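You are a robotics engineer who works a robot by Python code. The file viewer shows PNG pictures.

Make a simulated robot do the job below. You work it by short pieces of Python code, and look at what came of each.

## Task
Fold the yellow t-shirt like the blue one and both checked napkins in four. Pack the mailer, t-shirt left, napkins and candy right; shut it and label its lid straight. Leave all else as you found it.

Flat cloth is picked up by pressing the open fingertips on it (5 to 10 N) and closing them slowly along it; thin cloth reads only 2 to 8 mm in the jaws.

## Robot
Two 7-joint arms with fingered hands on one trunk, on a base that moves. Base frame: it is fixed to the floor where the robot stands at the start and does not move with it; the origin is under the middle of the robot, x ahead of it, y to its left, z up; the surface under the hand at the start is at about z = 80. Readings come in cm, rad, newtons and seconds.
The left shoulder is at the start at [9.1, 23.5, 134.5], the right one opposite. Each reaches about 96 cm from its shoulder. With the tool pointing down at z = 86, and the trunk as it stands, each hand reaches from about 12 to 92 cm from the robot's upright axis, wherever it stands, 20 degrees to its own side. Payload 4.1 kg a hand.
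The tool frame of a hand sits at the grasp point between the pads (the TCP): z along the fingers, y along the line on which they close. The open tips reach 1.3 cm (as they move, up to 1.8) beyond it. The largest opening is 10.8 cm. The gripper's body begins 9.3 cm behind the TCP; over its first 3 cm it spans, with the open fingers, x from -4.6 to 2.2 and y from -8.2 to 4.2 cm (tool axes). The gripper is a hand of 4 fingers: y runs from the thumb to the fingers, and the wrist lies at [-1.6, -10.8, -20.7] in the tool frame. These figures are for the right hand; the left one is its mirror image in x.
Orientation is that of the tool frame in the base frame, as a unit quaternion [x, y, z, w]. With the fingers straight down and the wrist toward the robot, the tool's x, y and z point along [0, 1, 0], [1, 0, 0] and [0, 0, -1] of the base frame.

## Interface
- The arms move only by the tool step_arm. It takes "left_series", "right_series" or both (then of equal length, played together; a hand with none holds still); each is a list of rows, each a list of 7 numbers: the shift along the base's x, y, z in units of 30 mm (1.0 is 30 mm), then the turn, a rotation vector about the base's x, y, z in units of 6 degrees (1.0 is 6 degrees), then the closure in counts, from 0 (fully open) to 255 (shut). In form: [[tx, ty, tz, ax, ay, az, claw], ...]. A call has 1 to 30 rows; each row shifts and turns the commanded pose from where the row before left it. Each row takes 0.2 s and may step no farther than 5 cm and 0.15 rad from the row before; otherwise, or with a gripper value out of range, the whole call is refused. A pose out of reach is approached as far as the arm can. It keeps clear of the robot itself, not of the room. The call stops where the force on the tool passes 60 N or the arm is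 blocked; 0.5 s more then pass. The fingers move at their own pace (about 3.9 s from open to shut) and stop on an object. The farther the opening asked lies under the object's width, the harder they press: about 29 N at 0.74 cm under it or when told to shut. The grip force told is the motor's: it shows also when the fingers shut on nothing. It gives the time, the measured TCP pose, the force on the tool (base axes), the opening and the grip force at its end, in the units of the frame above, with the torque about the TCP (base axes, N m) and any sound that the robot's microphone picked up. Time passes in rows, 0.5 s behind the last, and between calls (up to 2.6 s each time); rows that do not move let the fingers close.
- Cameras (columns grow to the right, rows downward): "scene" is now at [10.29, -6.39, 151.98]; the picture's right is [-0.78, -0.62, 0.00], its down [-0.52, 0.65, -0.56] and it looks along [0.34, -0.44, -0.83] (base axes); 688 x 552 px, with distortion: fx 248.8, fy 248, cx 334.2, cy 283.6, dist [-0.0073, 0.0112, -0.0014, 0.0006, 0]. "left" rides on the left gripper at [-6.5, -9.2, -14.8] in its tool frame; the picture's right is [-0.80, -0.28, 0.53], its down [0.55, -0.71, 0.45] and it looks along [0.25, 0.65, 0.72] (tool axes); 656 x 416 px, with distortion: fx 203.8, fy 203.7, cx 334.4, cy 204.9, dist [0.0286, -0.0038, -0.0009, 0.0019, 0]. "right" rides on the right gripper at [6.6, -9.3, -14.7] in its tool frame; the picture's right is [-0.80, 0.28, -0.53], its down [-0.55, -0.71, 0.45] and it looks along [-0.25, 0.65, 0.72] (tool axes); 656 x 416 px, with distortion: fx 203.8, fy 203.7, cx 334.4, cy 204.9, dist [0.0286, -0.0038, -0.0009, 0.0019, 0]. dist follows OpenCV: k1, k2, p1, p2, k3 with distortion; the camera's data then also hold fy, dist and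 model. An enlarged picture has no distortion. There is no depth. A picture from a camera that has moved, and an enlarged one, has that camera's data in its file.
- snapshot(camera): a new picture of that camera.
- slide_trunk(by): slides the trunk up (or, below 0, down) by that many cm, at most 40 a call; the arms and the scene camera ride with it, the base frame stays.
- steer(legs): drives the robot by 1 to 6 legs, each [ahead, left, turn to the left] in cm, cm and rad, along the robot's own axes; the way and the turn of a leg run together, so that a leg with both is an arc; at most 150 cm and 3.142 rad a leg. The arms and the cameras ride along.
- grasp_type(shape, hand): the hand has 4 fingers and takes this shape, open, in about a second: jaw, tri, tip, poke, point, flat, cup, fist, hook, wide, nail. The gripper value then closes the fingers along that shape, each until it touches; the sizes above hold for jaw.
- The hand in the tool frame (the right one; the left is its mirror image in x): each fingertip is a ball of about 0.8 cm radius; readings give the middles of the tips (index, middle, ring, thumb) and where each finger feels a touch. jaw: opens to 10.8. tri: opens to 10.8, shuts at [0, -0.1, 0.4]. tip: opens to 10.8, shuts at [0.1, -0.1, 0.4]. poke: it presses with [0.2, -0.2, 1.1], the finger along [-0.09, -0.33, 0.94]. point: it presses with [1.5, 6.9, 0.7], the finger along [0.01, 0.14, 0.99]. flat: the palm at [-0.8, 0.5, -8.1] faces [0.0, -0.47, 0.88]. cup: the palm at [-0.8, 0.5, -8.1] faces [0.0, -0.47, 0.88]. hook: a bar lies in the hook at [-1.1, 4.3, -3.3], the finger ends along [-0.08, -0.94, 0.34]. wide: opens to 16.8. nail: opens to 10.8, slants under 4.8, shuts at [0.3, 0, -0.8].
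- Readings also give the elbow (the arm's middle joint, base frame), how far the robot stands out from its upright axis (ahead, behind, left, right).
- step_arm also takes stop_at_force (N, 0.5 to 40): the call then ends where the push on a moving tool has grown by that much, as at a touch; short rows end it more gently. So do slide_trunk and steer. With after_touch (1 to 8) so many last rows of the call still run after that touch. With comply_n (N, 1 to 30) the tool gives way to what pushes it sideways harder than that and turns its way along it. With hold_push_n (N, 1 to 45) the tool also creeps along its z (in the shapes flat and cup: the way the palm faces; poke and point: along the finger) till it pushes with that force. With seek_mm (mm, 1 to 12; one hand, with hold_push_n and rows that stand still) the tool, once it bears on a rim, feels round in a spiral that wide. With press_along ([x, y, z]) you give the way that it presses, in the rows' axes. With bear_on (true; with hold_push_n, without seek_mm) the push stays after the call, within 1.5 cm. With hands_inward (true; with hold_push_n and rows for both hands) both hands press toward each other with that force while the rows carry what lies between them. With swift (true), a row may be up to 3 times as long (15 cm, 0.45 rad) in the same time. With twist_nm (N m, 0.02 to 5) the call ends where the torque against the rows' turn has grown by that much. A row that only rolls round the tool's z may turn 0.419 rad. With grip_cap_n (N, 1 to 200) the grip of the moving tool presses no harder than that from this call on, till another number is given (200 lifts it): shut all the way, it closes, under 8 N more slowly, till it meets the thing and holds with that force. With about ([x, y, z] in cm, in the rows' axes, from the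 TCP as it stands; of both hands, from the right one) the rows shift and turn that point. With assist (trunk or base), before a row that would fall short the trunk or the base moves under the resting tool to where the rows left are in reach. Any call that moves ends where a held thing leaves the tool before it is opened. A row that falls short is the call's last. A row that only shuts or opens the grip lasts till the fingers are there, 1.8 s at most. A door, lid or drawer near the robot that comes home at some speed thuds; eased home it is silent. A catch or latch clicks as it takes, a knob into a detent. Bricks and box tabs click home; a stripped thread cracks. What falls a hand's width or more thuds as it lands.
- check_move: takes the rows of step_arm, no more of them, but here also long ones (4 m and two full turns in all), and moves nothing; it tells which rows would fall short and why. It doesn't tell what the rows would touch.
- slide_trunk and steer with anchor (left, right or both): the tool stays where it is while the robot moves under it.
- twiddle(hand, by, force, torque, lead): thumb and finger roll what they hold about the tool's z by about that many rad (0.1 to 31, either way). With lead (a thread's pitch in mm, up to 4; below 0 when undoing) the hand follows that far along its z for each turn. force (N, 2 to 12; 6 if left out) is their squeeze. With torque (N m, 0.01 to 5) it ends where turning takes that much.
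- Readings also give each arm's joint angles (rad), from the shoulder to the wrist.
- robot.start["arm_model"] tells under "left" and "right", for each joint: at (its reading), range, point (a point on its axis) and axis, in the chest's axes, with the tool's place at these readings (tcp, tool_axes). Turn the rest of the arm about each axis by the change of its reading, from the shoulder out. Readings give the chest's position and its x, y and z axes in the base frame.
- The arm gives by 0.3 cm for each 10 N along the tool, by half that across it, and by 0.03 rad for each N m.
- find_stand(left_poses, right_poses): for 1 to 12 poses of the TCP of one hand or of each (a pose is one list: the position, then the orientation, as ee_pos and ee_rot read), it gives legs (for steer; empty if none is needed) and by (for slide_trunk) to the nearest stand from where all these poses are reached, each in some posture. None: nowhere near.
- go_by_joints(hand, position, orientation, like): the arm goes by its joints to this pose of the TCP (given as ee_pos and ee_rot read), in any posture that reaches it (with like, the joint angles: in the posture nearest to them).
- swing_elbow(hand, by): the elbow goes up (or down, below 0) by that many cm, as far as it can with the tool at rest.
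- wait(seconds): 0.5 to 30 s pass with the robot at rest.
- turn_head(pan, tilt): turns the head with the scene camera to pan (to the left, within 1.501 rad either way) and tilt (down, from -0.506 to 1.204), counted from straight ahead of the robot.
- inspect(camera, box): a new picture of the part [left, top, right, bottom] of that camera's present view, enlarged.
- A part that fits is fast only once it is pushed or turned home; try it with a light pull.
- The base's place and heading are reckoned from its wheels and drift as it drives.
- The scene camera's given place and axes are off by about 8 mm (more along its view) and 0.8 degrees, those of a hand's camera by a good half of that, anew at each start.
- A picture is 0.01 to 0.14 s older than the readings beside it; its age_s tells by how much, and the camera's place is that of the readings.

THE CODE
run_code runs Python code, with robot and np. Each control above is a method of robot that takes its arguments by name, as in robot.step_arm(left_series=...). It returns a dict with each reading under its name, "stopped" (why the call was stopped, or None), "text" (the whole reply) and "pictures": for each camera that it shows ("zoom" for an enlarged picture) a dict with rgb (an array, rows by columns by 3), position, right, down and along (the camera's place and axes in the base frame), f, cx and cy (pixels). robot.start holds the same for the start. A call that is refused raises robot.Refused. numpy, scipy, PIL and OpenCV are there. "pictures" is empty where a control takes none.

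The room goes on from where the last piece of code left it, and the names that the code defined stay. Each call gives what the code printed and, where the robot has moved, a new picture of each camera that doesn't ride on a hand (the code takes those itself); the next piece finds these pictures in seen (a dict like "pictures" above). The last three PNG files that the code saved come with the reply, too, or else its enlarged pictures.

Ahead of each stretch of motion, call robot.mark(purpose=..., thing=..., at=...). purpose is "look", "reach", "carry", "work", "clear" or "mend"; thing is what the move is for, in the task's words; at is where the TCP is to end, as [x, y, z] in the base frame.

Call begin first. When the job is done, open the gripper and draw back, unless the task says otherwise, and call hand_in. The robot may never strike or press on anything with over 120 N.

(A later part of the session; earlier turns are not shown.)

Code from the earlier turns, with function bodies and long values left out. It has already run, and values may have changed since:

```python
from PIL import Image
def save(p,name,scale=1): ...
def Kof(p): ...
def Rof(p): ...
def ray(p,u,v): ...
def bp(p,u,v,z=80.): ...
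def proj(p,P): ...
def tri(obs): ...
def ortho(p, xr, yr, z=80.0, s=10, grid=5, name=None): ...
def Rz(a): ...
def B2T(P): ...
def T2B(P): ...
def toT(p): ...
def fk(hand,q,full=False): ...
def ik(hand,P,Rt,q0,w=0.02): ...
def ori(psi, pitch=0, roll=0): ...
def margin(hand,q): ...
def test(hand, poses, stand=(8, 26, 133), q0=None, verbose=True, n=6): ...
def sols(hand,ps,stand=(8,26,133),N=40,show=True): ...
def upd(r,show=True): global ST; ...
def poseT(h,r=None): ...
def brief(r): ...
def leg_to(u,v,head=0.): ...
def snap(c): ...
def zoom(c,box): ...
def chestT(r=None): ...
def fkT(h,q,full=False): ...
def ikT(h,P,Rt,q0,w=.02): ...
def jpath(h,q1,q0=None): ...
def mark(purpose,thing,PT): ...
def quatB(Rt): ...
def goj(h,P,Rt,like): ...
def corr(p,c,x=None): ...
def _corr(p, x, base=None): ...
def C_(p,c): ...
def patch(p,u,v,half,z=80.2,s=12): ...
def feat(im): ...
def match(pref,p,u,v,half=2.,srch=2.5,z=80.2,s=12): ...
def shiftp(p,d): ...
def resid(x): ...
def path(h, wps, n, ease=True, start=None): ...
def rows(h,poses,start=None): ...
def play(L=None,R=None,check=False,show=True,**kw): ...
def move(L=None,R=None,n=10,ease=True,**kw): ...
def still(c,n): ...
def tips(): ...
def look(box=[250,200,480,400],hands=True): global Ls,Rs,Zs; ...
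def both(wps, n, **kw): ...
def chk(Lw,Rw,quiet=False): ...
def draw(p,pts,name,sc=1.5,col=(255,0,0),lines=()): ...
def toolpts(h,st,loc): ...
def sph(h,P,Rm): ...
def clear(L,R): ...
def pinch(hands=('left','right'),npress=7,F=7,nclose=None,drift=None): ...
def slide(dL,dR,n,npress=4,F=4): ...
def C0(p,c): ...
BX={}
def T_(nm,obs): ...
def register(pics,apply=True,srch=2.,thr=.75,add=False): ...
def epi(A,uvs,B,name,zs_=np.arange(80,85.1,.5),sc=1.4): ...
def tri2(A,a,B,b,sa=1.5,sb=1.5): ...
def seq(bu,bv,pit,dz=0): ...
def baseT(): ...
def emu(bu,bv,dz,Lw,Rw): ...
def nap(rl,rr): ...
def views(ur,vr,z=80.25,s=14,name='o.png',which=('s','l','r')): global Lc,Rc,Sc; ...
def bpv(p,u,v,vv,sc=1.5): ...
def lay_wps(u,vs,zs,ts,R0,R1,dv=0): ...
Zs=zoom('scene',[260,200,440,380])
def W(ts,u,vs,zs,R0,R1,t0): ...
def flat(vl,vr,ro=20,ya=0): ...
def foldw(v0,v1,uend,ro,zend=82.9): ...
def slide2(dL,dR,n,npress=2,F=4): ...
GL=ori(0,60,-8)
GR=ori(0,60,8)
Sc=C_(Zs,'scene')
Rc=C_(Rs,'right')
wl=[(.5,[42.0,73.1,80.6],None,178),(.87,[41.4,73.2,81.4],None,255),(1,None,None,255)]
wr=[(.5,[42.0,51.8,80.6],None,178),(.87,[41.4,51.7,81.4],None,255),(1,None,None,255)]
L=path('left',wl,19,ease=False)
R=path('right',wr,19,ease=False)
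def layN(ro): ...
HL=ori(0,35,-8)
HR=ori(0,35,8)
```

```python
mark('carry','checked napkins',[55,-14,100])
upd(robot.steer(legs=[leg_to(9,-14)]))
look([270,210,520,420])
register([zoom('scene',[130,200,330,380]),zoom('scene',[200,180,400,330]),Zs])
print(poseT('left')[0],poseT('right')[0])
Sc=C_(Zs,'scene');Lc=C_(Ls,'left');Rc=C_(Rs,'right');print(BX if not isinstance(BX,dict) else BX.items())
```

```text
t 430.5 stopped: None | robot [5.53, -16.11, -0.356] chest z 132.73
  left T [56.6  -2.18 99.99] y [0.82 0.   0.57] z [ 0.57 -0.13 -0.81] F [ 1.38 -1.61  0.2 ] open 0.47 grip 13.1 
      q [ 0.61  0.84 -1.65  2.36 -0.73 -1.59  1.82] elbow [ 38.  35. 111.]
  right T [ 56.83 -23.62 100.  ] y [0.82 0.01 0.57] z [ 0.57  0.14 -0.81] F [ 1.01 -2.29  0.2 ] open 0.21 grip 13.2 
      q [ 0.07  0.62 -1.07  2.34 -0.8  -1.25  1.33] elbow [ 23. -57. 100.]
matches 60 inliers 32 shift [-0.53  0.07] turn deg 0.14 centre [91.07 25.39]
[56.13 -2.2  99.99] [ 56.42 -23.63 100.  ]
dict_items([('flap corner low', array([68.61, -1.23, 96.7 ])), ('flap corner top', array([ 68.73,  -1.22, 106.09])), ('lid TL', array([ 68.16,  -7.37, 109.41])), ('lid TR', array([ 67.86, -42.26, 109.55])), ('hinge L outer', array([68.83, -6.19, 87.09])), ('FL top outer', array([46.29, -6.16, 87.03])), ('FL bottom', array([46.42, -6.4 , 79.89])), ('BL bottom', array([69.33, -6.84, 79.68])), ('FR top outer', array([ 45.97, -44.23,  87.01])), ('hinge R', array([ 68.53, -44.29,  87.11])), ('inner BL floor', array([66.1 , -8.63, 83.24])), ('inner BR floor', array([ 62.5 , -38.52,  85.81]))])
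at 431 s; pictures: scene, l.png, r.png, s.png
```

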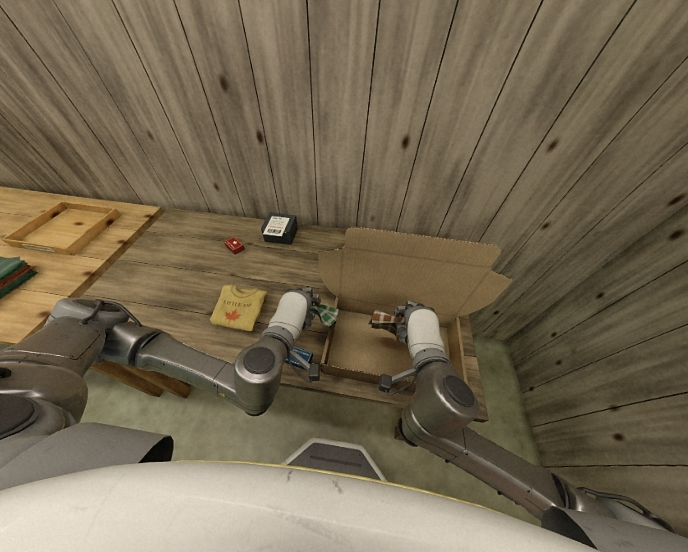

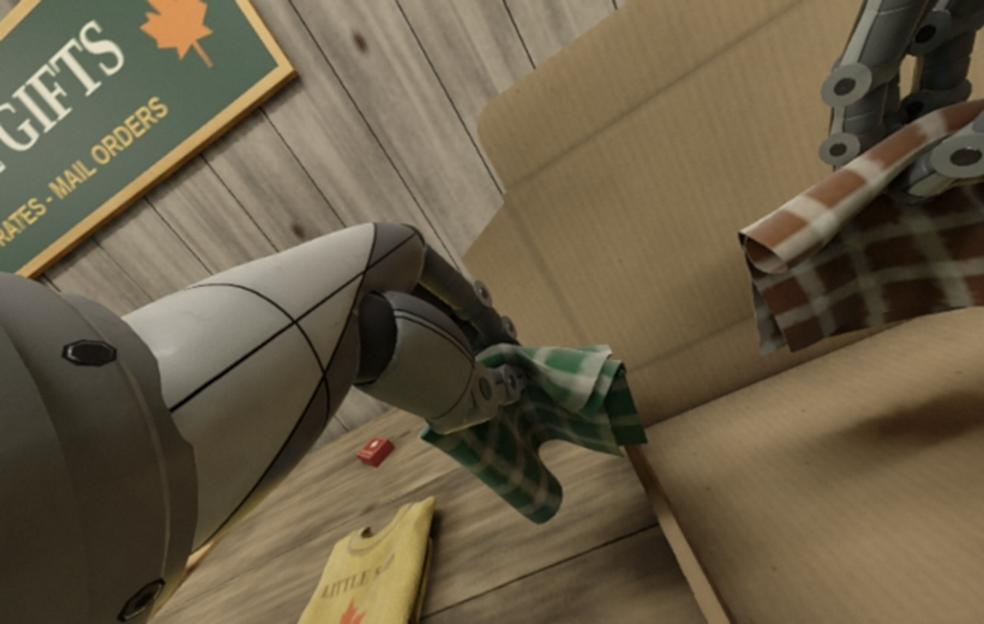

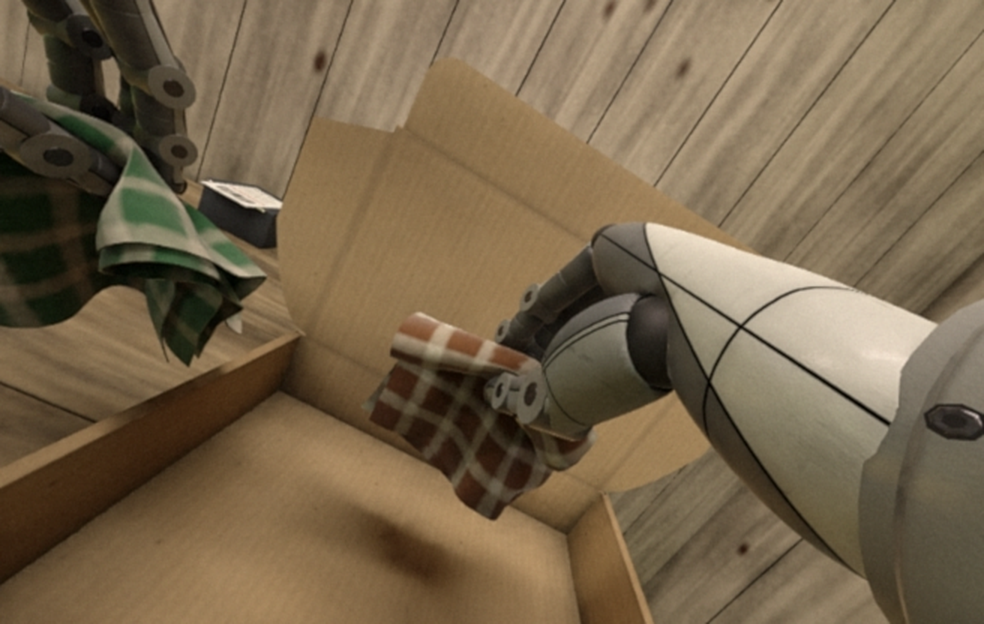

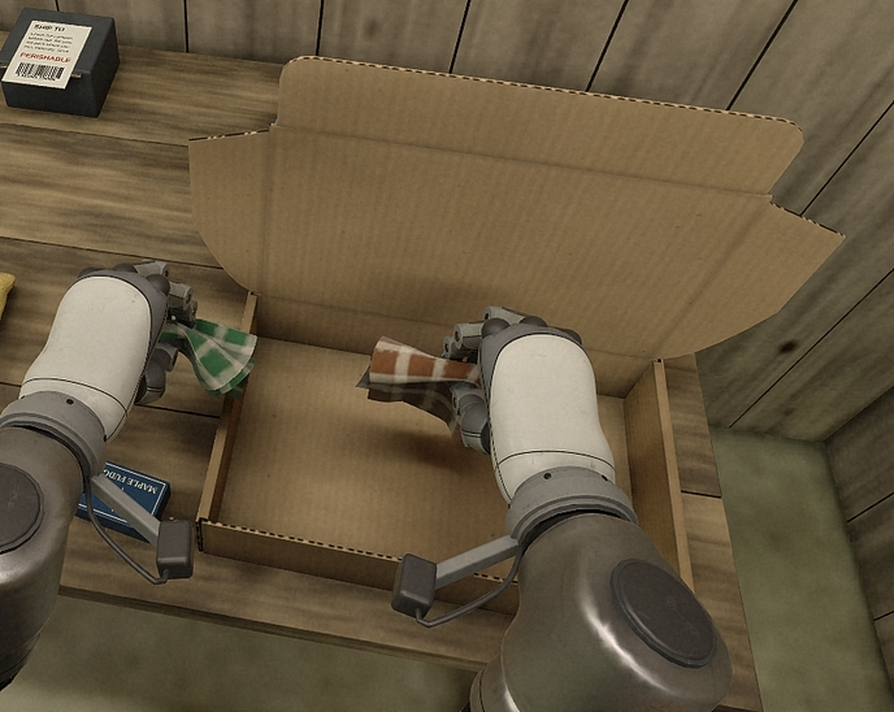

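```python
print('floor BL',tri2(Rc,(279,391),Lc,(643,426)))
print('floor BR',tri2(Rc,(567,533),Sc,(623,398),1.5,1.3))
print('hinge R inner',tri2(Rc,(604,493),Sc,(654,360),1.5,1.3),'hinge L inner',tri2(Rc,(301,336),Sc,(257,294),1.5,1.3))
print('lid TL',tri2(Rc,(403,127),Sc,(277,124),1.5,1.3),tri2(Rc,(403,127),Lc,(503,193)))
print('dust top corner',tri2(Rc,(316,117),Sc,(189,141),1.5,1.3))
print('FL top outer',bp(Sc,197/1.3,521/1.3,87.05),'inner',bp(Sc,207/1.3,519/1.3,87.05),'front mid',bp(Sc,470/1.3,576/1.3,87.05),bp(Sc,470/1.3,572/1.3,87.05))
print('floor pts',bp(Rc,279/1.5,391/1.5,80.5),bp(Rc,567/1.5,533/1.5,80.5),bp(Rc,0,583/1.5,80.5),bp(Rc,579/1.5,623/1.5,80.5))
print('brown corner',tri2(Lc,(790,352),Rc,(367,419)),tri2(Lc,(762,357),Rc,(360,411)),'fold L end',tri2(Lc,(739,237),Sc,(383,336),1.5,1.3))
print('green corner',tri2(Lc,(647,442),Rc,(186,368)),tri2(Lc,(624,457),Rc,(163,365)),tri2(Lc,(608,346),Rc,(263,277)))
Z1=zoom('left',[265,205,455,365]);Z2=zoom('right',[0,50,200,260])
Image.fromarray(np.vstack([Z1['rgb'],Z2['rgb']])).resize((1000,1270),Image.LANCZOS).save('o2.png')
```

```text
floor BL (array([66.13, -8.29, 83.19]), array([0.05, 0.05]))
floor BR (array([ 67.83, -42.75,  80.84]), array([0.05, 0.05]))
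hinge R inner (array([ 67.86, -43.04,  87.78]), array([0.14, 0.14])) hinge L inner (array([69.4 , -6.79, 87.24]), array([0.06, 0.06]))
lid TL (array([ 69.13,  -7.76, 109.54]), array([0.05, 0.05])) (array([ 69.66,  -7.51, 109.51]), array([0.06, 0.06]))
dust top corner (array([ 69.34,  -1.06, 106.5 ]), array([0.04, 0.04]))
FL top outer [47.09 -5.49 87.05] inner [47.38 -6.24 87.05] front mid [ 46.39 -26.78  87.05] [ 46.69 -26.78  87.05]
floor pts [68.92 -7.17 80.5 ] [ 68.12 -43.12  80.5 ] [51.18 -6.46 80.5 ] [ 59.68 -42.33  80.5 ]
brown corner (array([ 57.43, -17.4 ,  91.98]), array([0.09, 0.09])) (array([ 58.75, -16.62,  91.25]), array([0.03, 0.03])) fold L end (array([ 58.54, -17.7 ,  99.56]), array([0.05, 0.05]))
green corner (array([56.08, -7.41, 91.29]), array([0.01, 0.01])) (array([56.9 , -5.65, 90.06]), array([0.03, 0.03])) (array([57.95, -8.28, 97.41]), array([0.06, 0.06]))
at 431 s; pictures: o2.png
```

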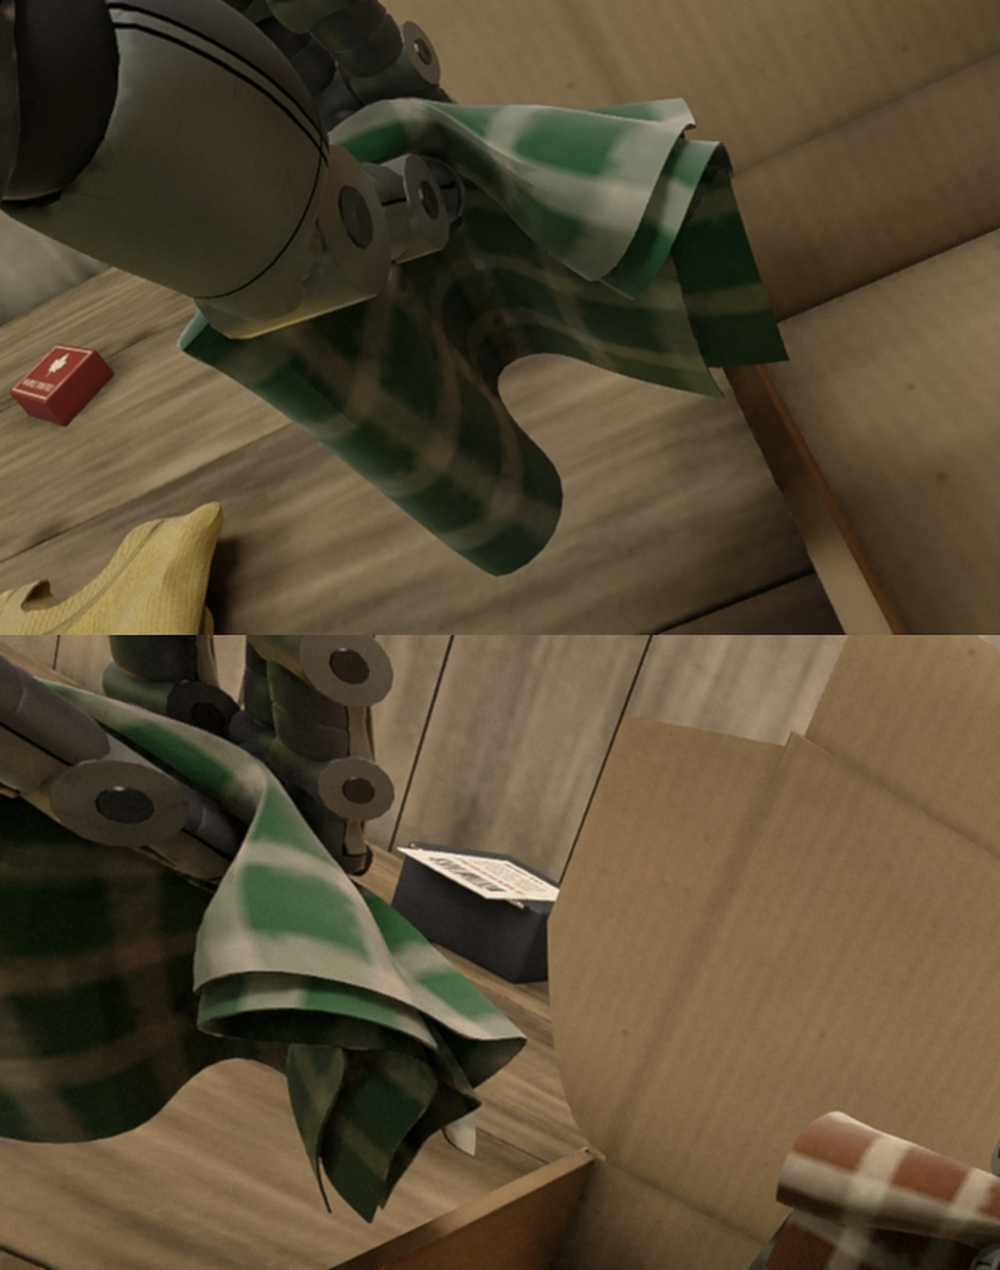

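```python
def layflip(ro,v,dz=0,u0=49.8,u1=60.3):
    return [(.22,[u0,v,91.4+dz],ori(0,0,ro),255),(.36,[u0+.8,v,89.8+dz],ori(0,-3,ro),255),(.55,[u0+3.6,v,88.4+dz],ori(0,-8,ro),255),(.8,[u1-2.8,v,85.3+dz],ori(0,-15,ro),255),(1,[u1,v,82.7+dz],ori(0,-20,ro),255)]
wl=[(.6,[55,-26,99.5],ori(0,25,-8),255),(1,[53.8,-34.6,96.3],ori(0,14,-8),255)]
wr=[(.6,[53,-48,101],ori(0,25,8),255),(1,[52,-56,101],ori(0,18,8),255)]
L=path('left',wl,12);R=path('right',wr,12);print(clear(L,R))
L2=path('left',layflip(-8,-34.6),14,start=L[-1][:2]);R2=[R[-1]]*14;print(clear(L2,R2))
r=play(L+L2,R+R2,check=True)
if 'every row is in reach' in r['text']:
    mark('carry','green checked napkin',[60.3,-34.6,82.7])
    play(L,R)
    look([340,260,520,430])
```

```text
[7.8 8.  8.2 8.4 8.5 8.6 8.6 8.5 8.5 8.6 8.6 8.6]
[ 8.6  8.8  9.   9.3  9.9 10.5 11.5 12.9 13.5 13.  12.9 12.9 13.  13.1]
every row is in reach
left fingertips at the last pose, as now bent (base frame): [[44.1, -55.1, 82.2], [44.6, -53.4, 82.0], [44.9, -51.6, 82.1], [43.1, -54.0, 82.8]]
right fingertips at the last pose, as now bent (base frame): [[29.4, -70.3, 101.0], [28.7, -72.0, 100.7], [27.8, -73.7, 100.7], [27.4, -70.4, 100.4]]
t 435.1 stopped: None | robot [5.53, -16.11, -0.356] chest z 132.7
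  left T [ 53.72 -34.62  96.38] y [0.97 0.   0.24] z [ 0.24 -0.14 -0.96] F [ 0.07 -0.72 -0.6 ] open 0.47 grip 13.0 
      q [ 0.81 -0.05 -1.53  1.81 -0.14 -1.84  1.77] elbow [ 44.   2. 106.]
  right T [ 52.01 -56.11 100.99] y [ 0.95 -0.    0.31] z [ 0.31  0.14 -0.94] F [ 0.39 -0.17  0.8 ] open 0.21 grip 13.4 
      q [-0.81  1.53 -0.06  2.25 -0.53 -0.4   2.  ] elbow [ 10. -75. 133.]
  * left joints allow a turn about the tool's z of: [2.443, -0.349]
  * right joints allow a turn about the tool's z of: [0.698, -5.585]
at 435 s; pictures: scene, l.png, r.png, s.png
```

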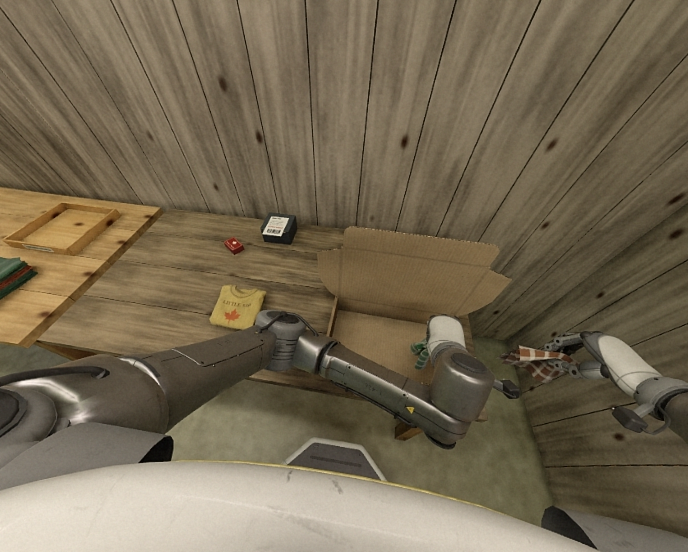

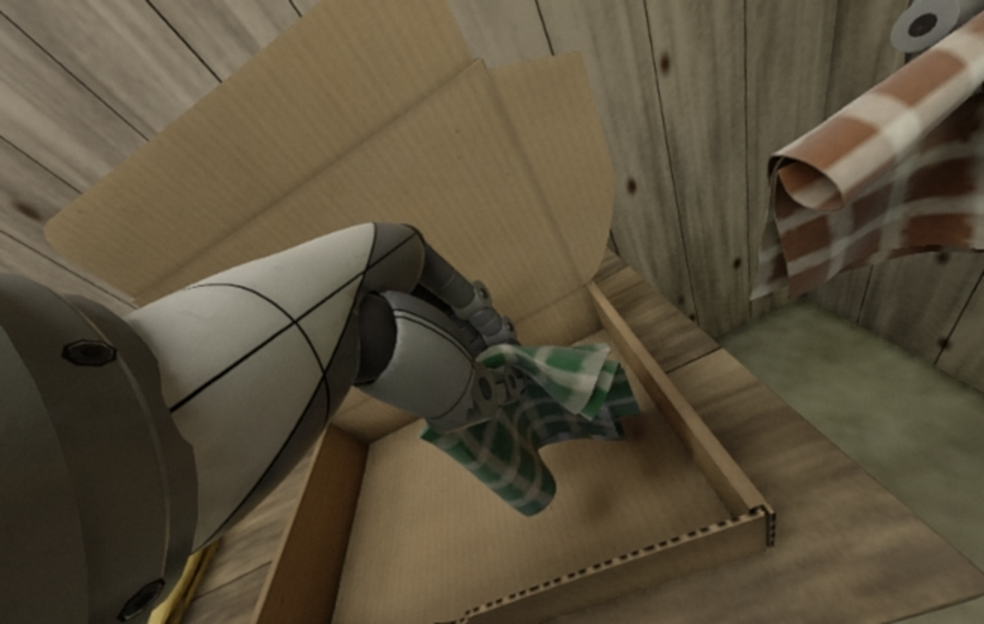

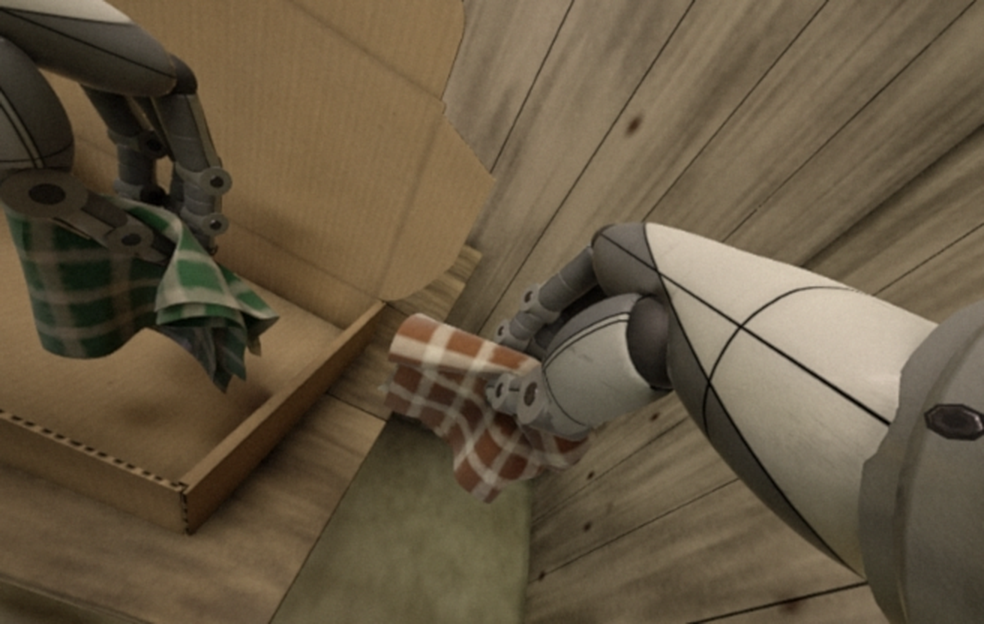

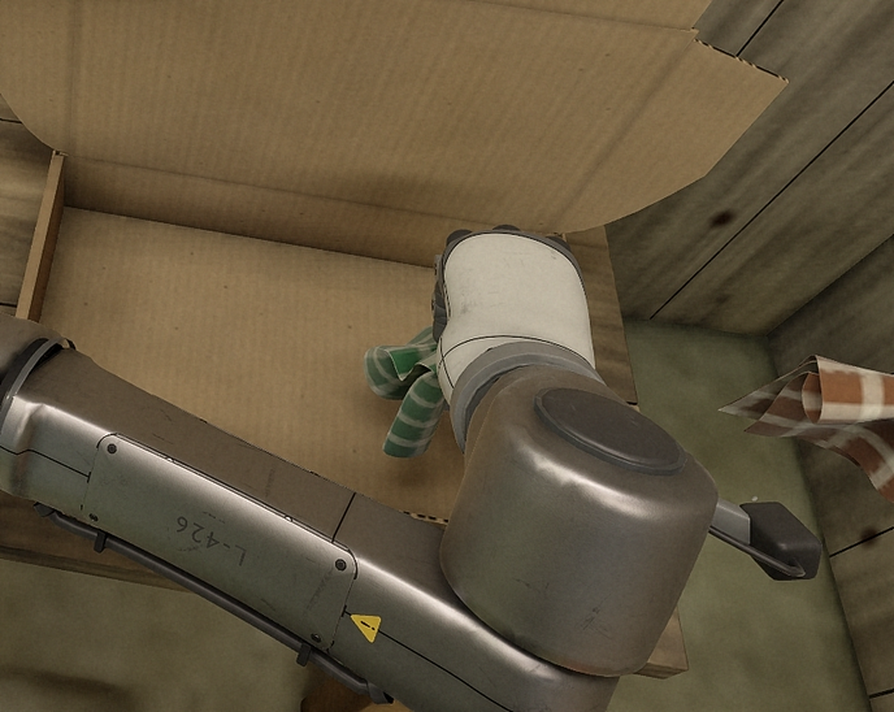

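```python
Sc=C_(Zs,'scene');Lc=C_(Ls,'left');Rc=C_(Rs,'right')
print('FR top outer',tri2(Lc,(773,511),Rc,(187,491)),'FR bottom',tri2(Lc,(772,547),Rc,(188,535)))
print('hinge R outer',tri2(Lc,(593,282),Rc,(385,303)))
print('green corner',tri2(Lc,(638,414),Rc,(222,392)))
L2=path('left',layflip(-8,-34.6),14)
mark('carry','green checked napkin',[60.3,-34.6,82.7])
play(L2)
look([340,260,520,430])
```

```text
FR top outer (array([ 45.74, -43.24,  87.96]), array([0.1, 0.1])) FR bottom (array([ 45.7 , -43.19,  81.13]), array([0.07, 0.07]))
hinge R outer (array([ 67.93, -43.89,  87.76]), array([0.13, 0.13]))
green corner (array([ 51.45, -40.31,  88.92]), array([0.5, 0.5]))
t 438.8 stopped: None | robot [5.53, -16.11, -0.356] chest z 132.65
  left T [ 60.26 -34.62  82.66] y [ 0.94 -0.   -0.34] z [-0.33 -0.14 -0.93] F [-1.73 -0.79  2.  ] open 0.47 grip 13.1 
      q [ 0.94 -0.01 -1.44  1.38  0.59 -1.33  1.69] elbow [ 48.   3. 110.]
  right T [ 52.01 -56.11 100.98] y [ 0.95 -0.    0.31] z [ 0.31  0.14 -0.94] F [0.63 0.03 0.6 ] open 0.21 grip 13.0 
      q [-0.82  1.53 -0.05  2.25 -0.53 -0.4   2.  ] elbow [ 10. -75. 133.]
  * left joints allow a turn about the tool's z of: [1.222, -0.698]
at 439 s; pictures: scene, l.png, r.png, s.png
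```

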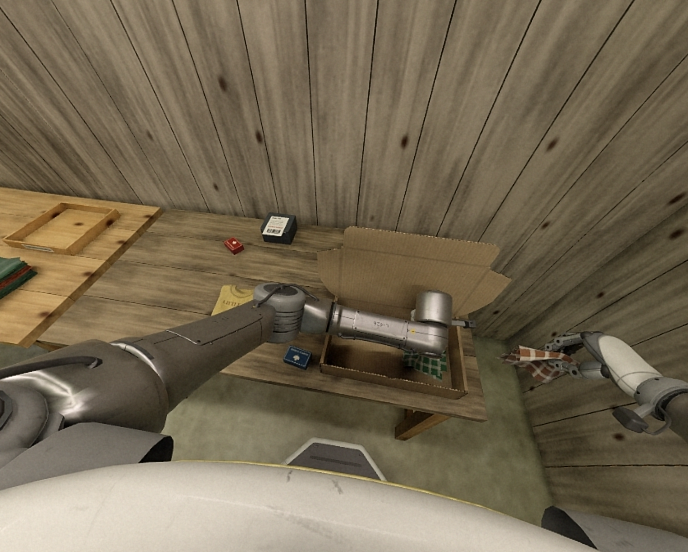

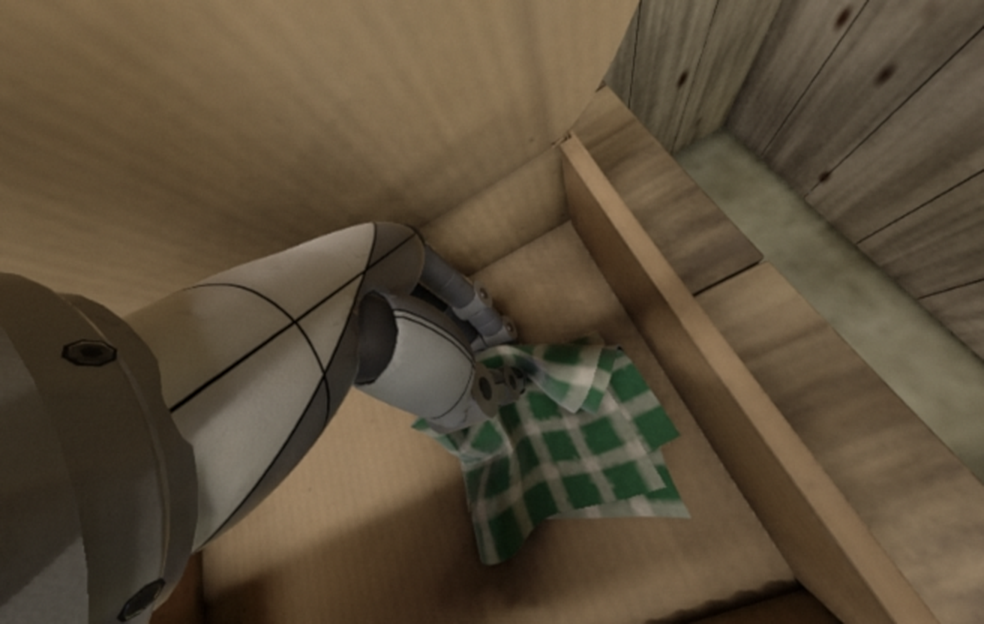

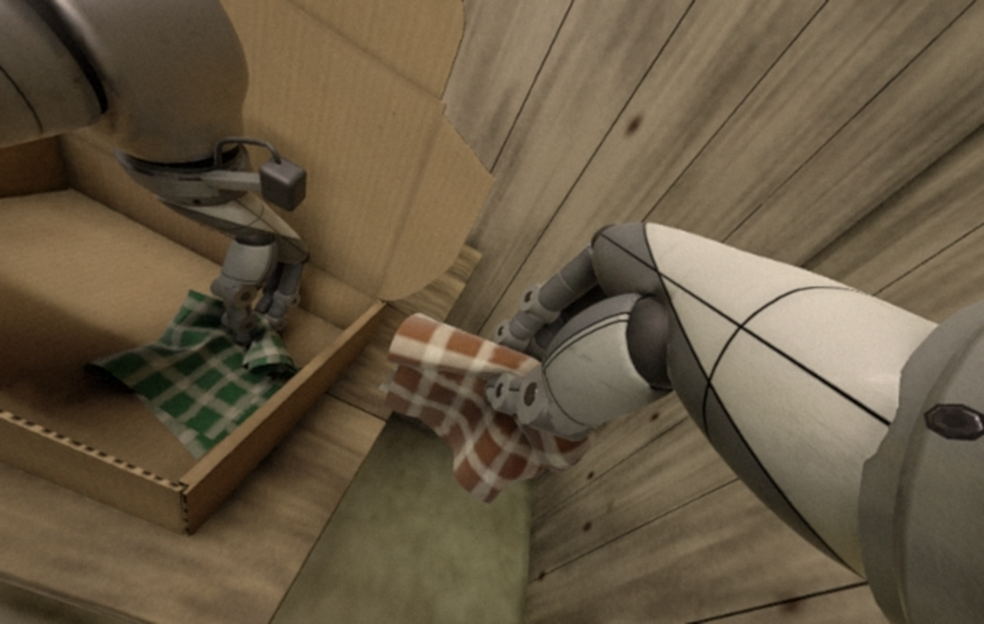

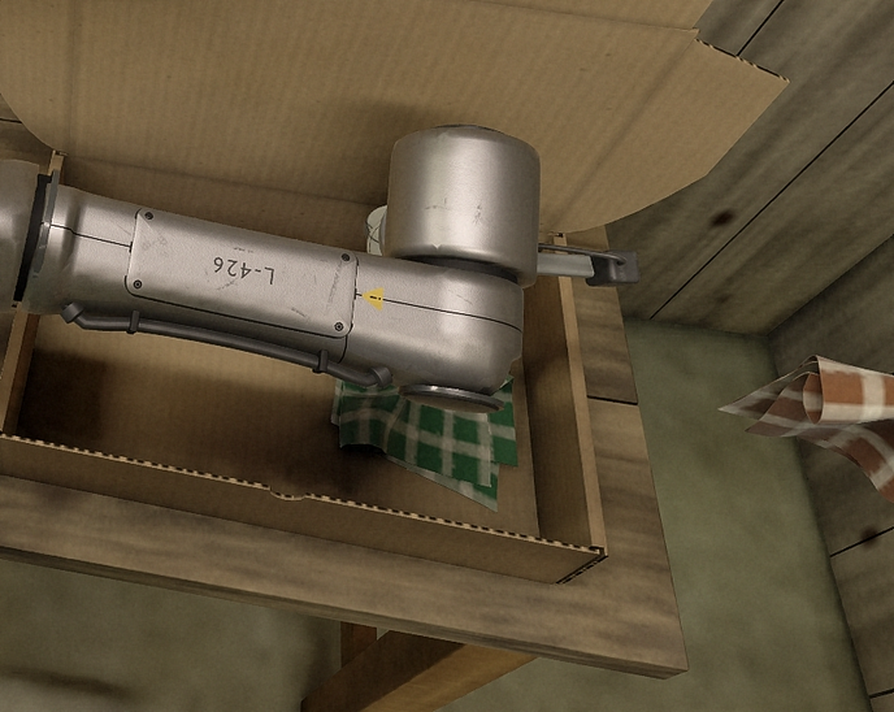

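```python
wl=[(.15,[60.6,-34.6,82.5],ori(0,-18,-7),255),(.55,[61.0,-34.6,82.5],ori(0,-10,-5),190),(.8,[62.6,-34.6,83.3],ori(0,0,-4),180),(1,[61.8,-34.6,88.5],ori(0,3,-4),170)]
L=path('left',wl,14,ease=False)
r=play(L,check=True)
if 'every row is in reach' in r['text']:
    mark('clear','green checked napkin',[61.8,-34.6,88.5])
    play(L);look([380,300,490,410]);views((44,70),(-46,-22),s=22,z=81)
```

```text
every row is in reach
left fingertips at the last pose, as now bent (base frame): [[45.8, -55.7, 88.2], [46.3, -54.0, 88.2], [46.6, -52.2, 88.2], [44.7, -54.4, 88.3]]
t 442.1 stopped: None | robot [5.53, -16.11, -0.356] chest z 132.71
  left T [ 61.81 -34.6   88.46] y [1.   0.   0.05] z [ 0.05 -0.07 -1.  ] F [ 0.22 -1.1   0.1 ] open 3.43 grip 0.0 
      q [ 1.07  0.   -1.63  1.54  0.33 -1.51  1.94] elbow [ 50.   2. 113.]
  right T [ 52.02 -56.13 100.98] y [ 0.95 -0.    0.31] z [ 0.31  0.14 -0.94] F [ 0.83 -0.21  0.8 ] open 0.21 grip 13.0 
      q [-0.81  1.53 -0.06  2.25 -0.53 -0.39  2.  ] elbow [ 10. -75. 133.]
  * left joints allow a turn about the tool's z of: [2.618, -0.698]
at 442 s; pictures: scene, r.png, s.png, o.png
```

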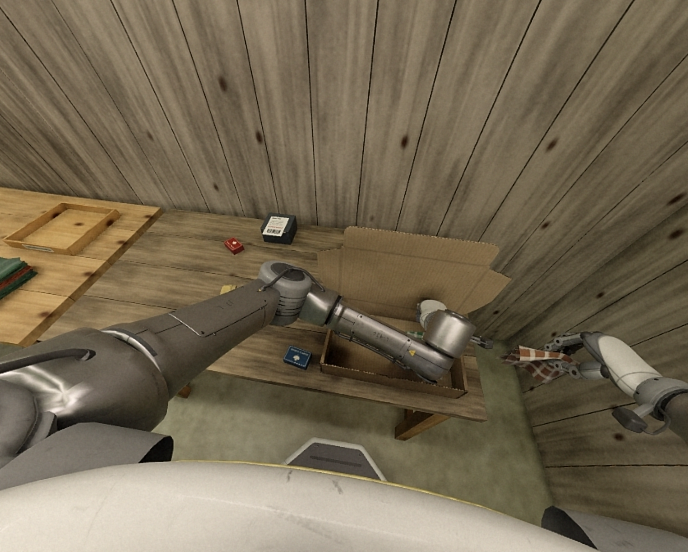

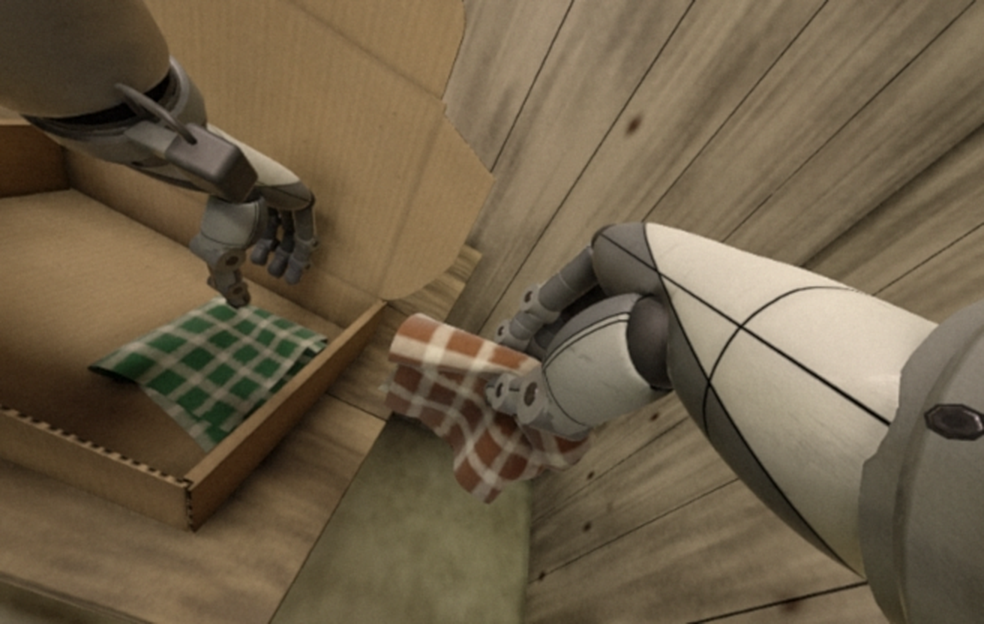

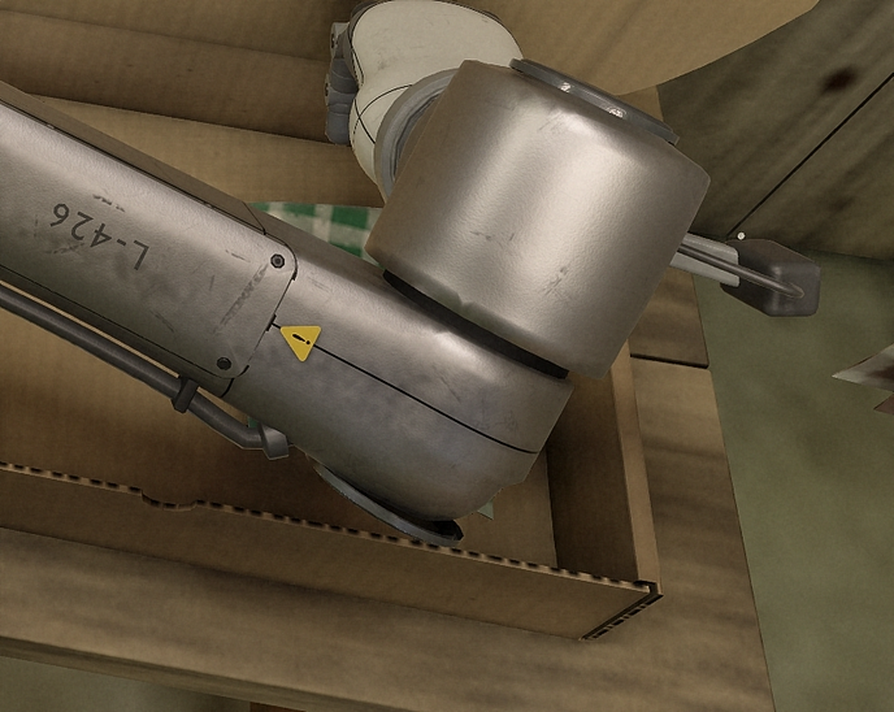

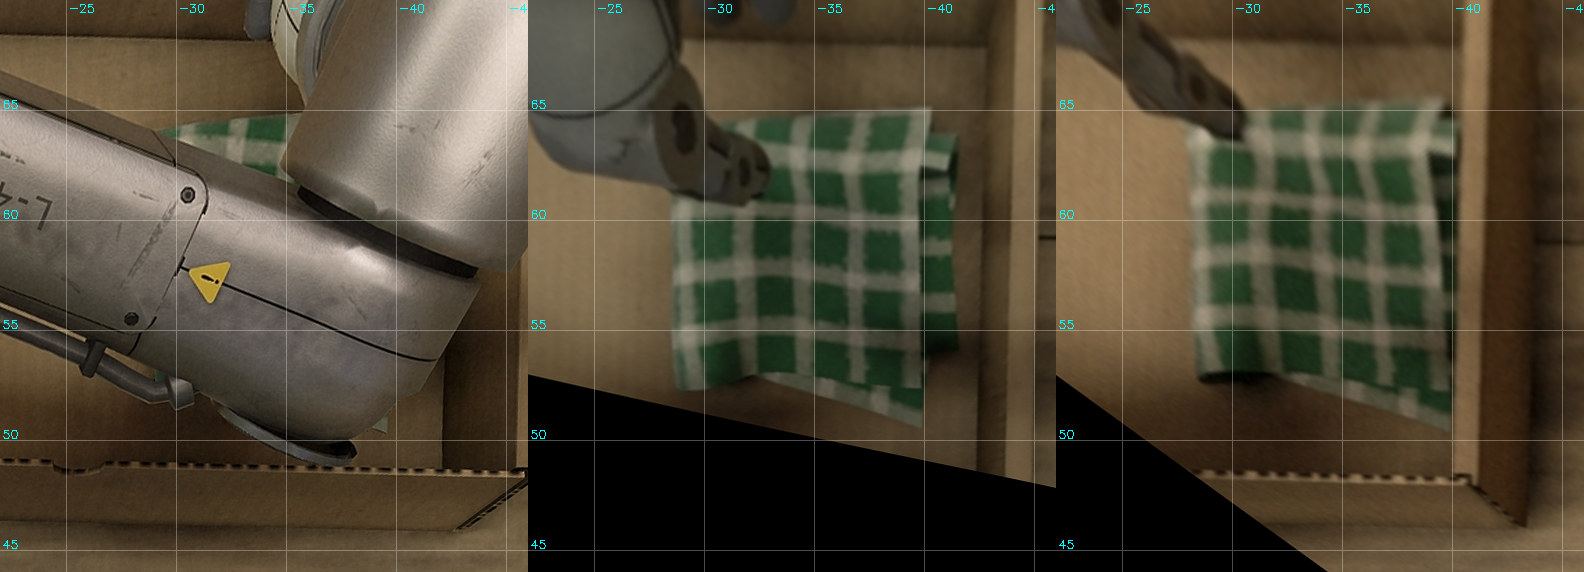

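```python
Z1=zoom('left',[290,240,470,416]);Z2=zoom('right',[50,180,230,310])
Image.fromarray(np.vstack([Z1['rgb'],Z2['rgb']])).resize((1100,1400),Image.LANCZOS).save('o2.png')
im=np.array(Image.open('o2.png')).astype(float);Image.fromarray(np.clip(255*(im/255)**.7,0,255).astype(np.uint8)).save('o2.png')
save(Ls,'l.png',1.5)
```

```text
at 442 s; pictures: o2.png, l.png
```

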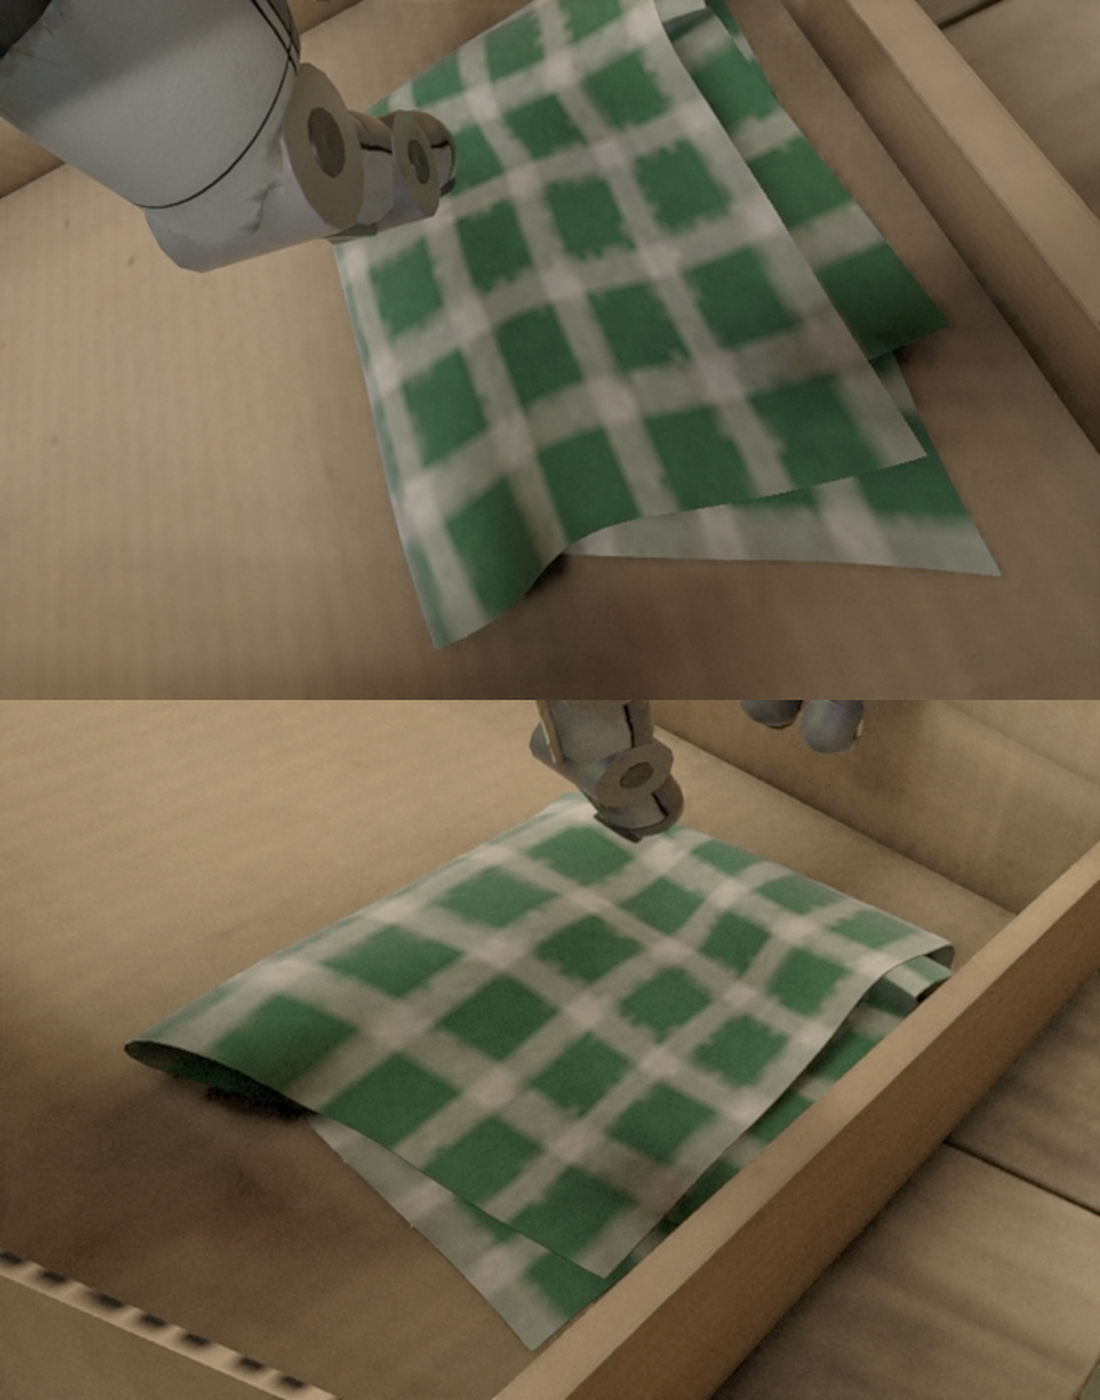

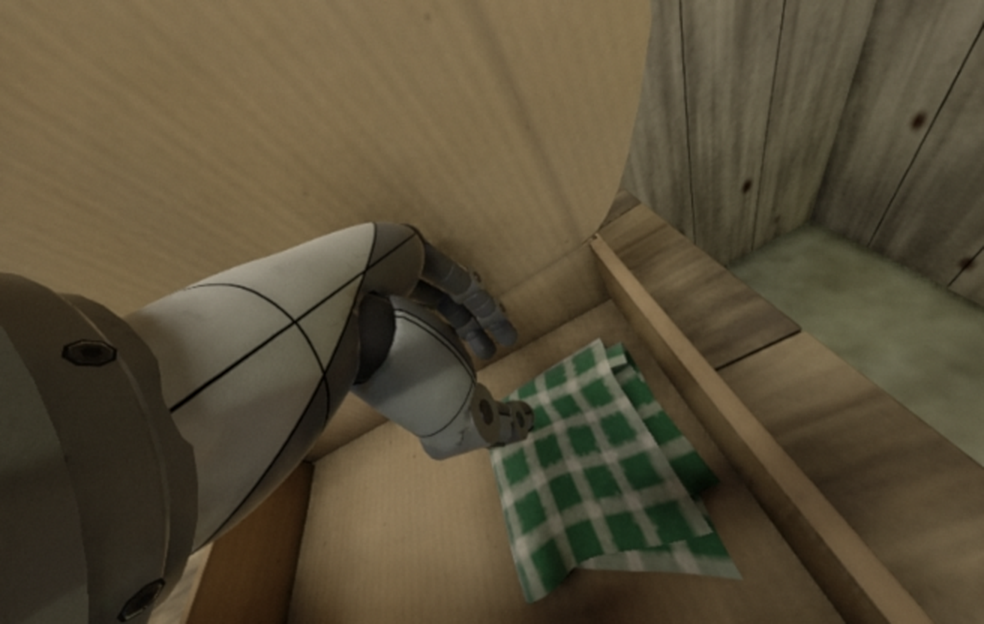

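```python
Zc=zoom('scene',[270,335,330,385]);Zr=zoom('scene',[215,228,255,262])
save(Zc,'s.png',1.2);save(Zr,'r.png',1.2)
a=ortho(C_(Zc,'scene'),(43,58),(-6,10),z=82.7,s=36,grid=1);b=ortho(C_(Zr,'scene'),(84,99),(32,48),z=82.7,s=36,grid=1)
Image.fromarray(np.hstack([a,b])).save('o.png')
```

```text
at 442 s; pictures: s.png, r.png, o.png
```

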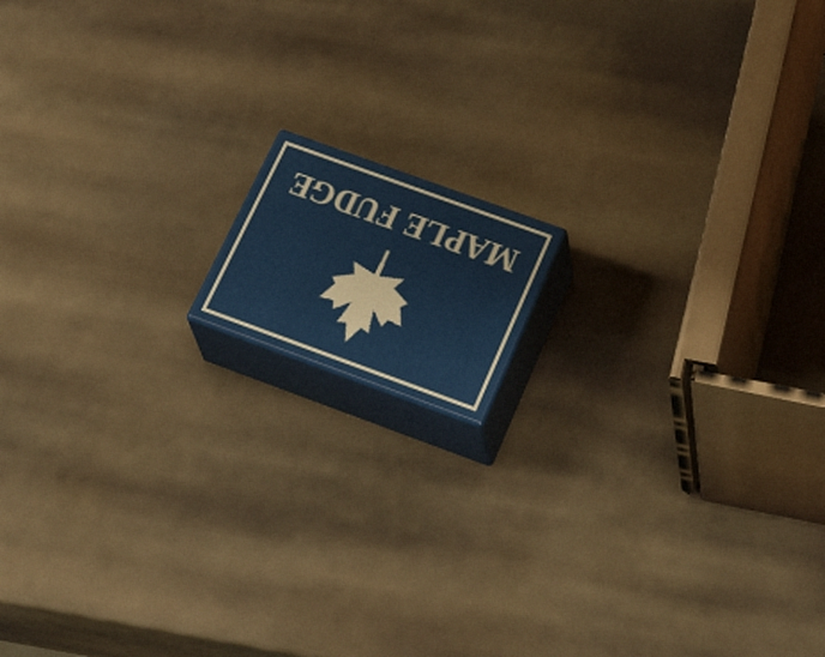

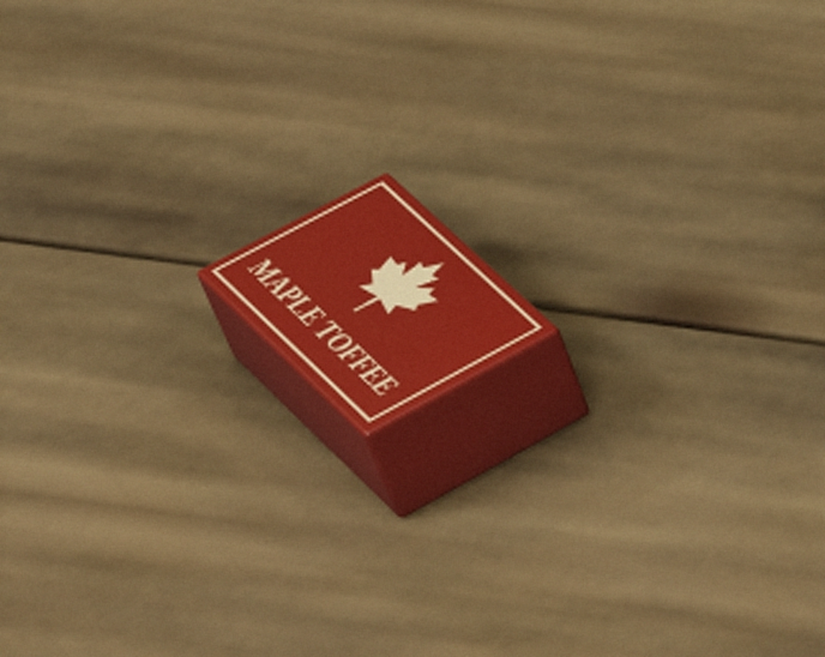

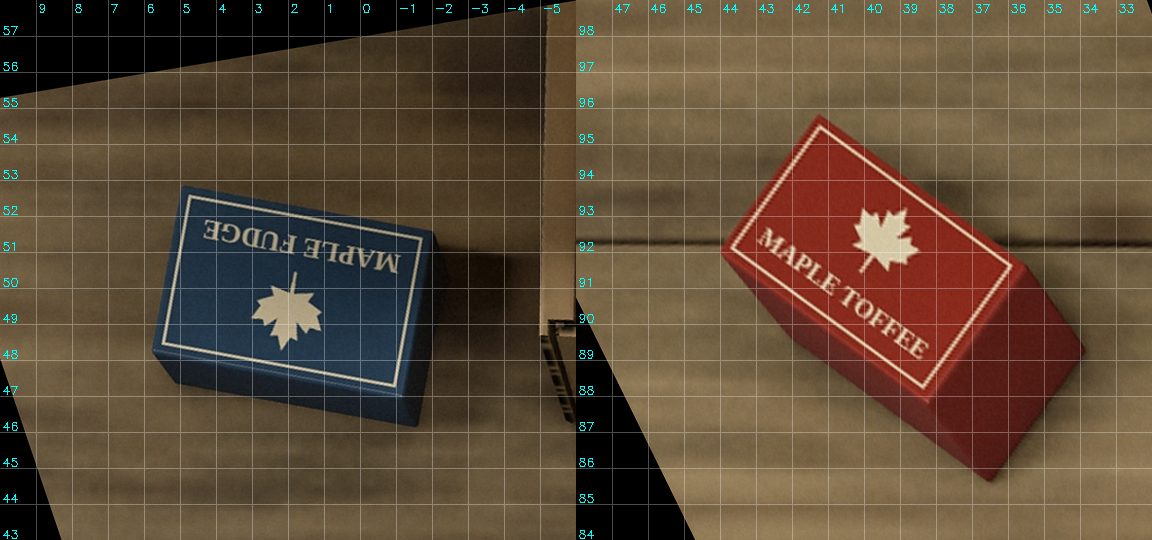

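```python
wl=[(.3,[59,-31,96],ori(0,5,-4),150),(1,[56,2,98],ori(-10,5,0),120)]
wr=[(.3,[52.5,-54,100.5],None,255),(.75,[54,-39,98.8],ori(0,16,8),255),(1,[53.3,-34.7,96.3],ori(0,12,8),255)]
L=path('left',wl,14);R=path('right',wr,14);print(clear(L,R))
w2=[(.22,[49.6,-34.7,91.6],ori(0,0,8),255),(.36,[50.4,-34.7,90.2],ori(0,-3,8),255),(.55,[53.4,-34.7,89.0],ori(0,-8,8),255),(.8,[57.6,-34.7,86.2],ori(0,-15,8),255),(1,[60.4,-34.7,84.0],ori(0,-20,8),255)]
R2=path('right',w2,14,start=R[-1][:2]);L2=[L[-1]]*14
r=play(L+L2,R+R2,check=True)
if 'every row is in reach' in r['text']:
    mark('carry','brown checked napkin',[60.4,-34.7,84])
    play(L+L2,R+R2)
    look([340,260,520,430])
```

```text
[12.3 12.7 12.7 12.  11.7 11.  10.1  9.5 10.  12.  14.8 17.8 20.7 23.2]
every row is in reach
left fingertips at the last pose, as now bent (base frame): [[55.0, -20.4, 97.9], [56.1, -18.9, 97.9], [57.0, -17.3, 98.3], [51.2, -16.9, 97.5]]
right fingertips at the last pose, as now bent (base frame): [[44.9, -53.3, 83.5], [44.0, -55.0, 83.2], [43.2, -56.7, 83.4], [42.9, -53.4, 84.1]]
t 449.0 stopped: None | robot [5.53, -16.11, -0.356] chest z 132.63
  left T [56.04  2.08 98.06] y [ 0.98 -0.17  0.09] z [ 0.08 -0.02 -1.  ] F [ 0.56  0.22 -0.5 ] open 5.67 grip 0.2 
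      q [ 0.96  1.07 -1.71  2.51  0.05 -1.38  1.75] elbow [ 42.  39. 124.]
  right T [ 60.39 -34.5   84.03] y [ 0.94  0.01 -0.34] z [-0.34  0.14 -0.93] F [-0.22  1.64  0.8 ] open 0.21 grip 13.4 
      q [ 1.04  1.08 -1.85  2.06  0.53 -0.81  1.79] elbow [ 45. -65. 126.]
  * left joints allow a turn about the tool's z of: [4.712, -0.698]
  * right joints allow a turn about the tool's z of: [1.745, -6.283]
at 449 s; pictures: scene, l.png, r.png, s.png
```

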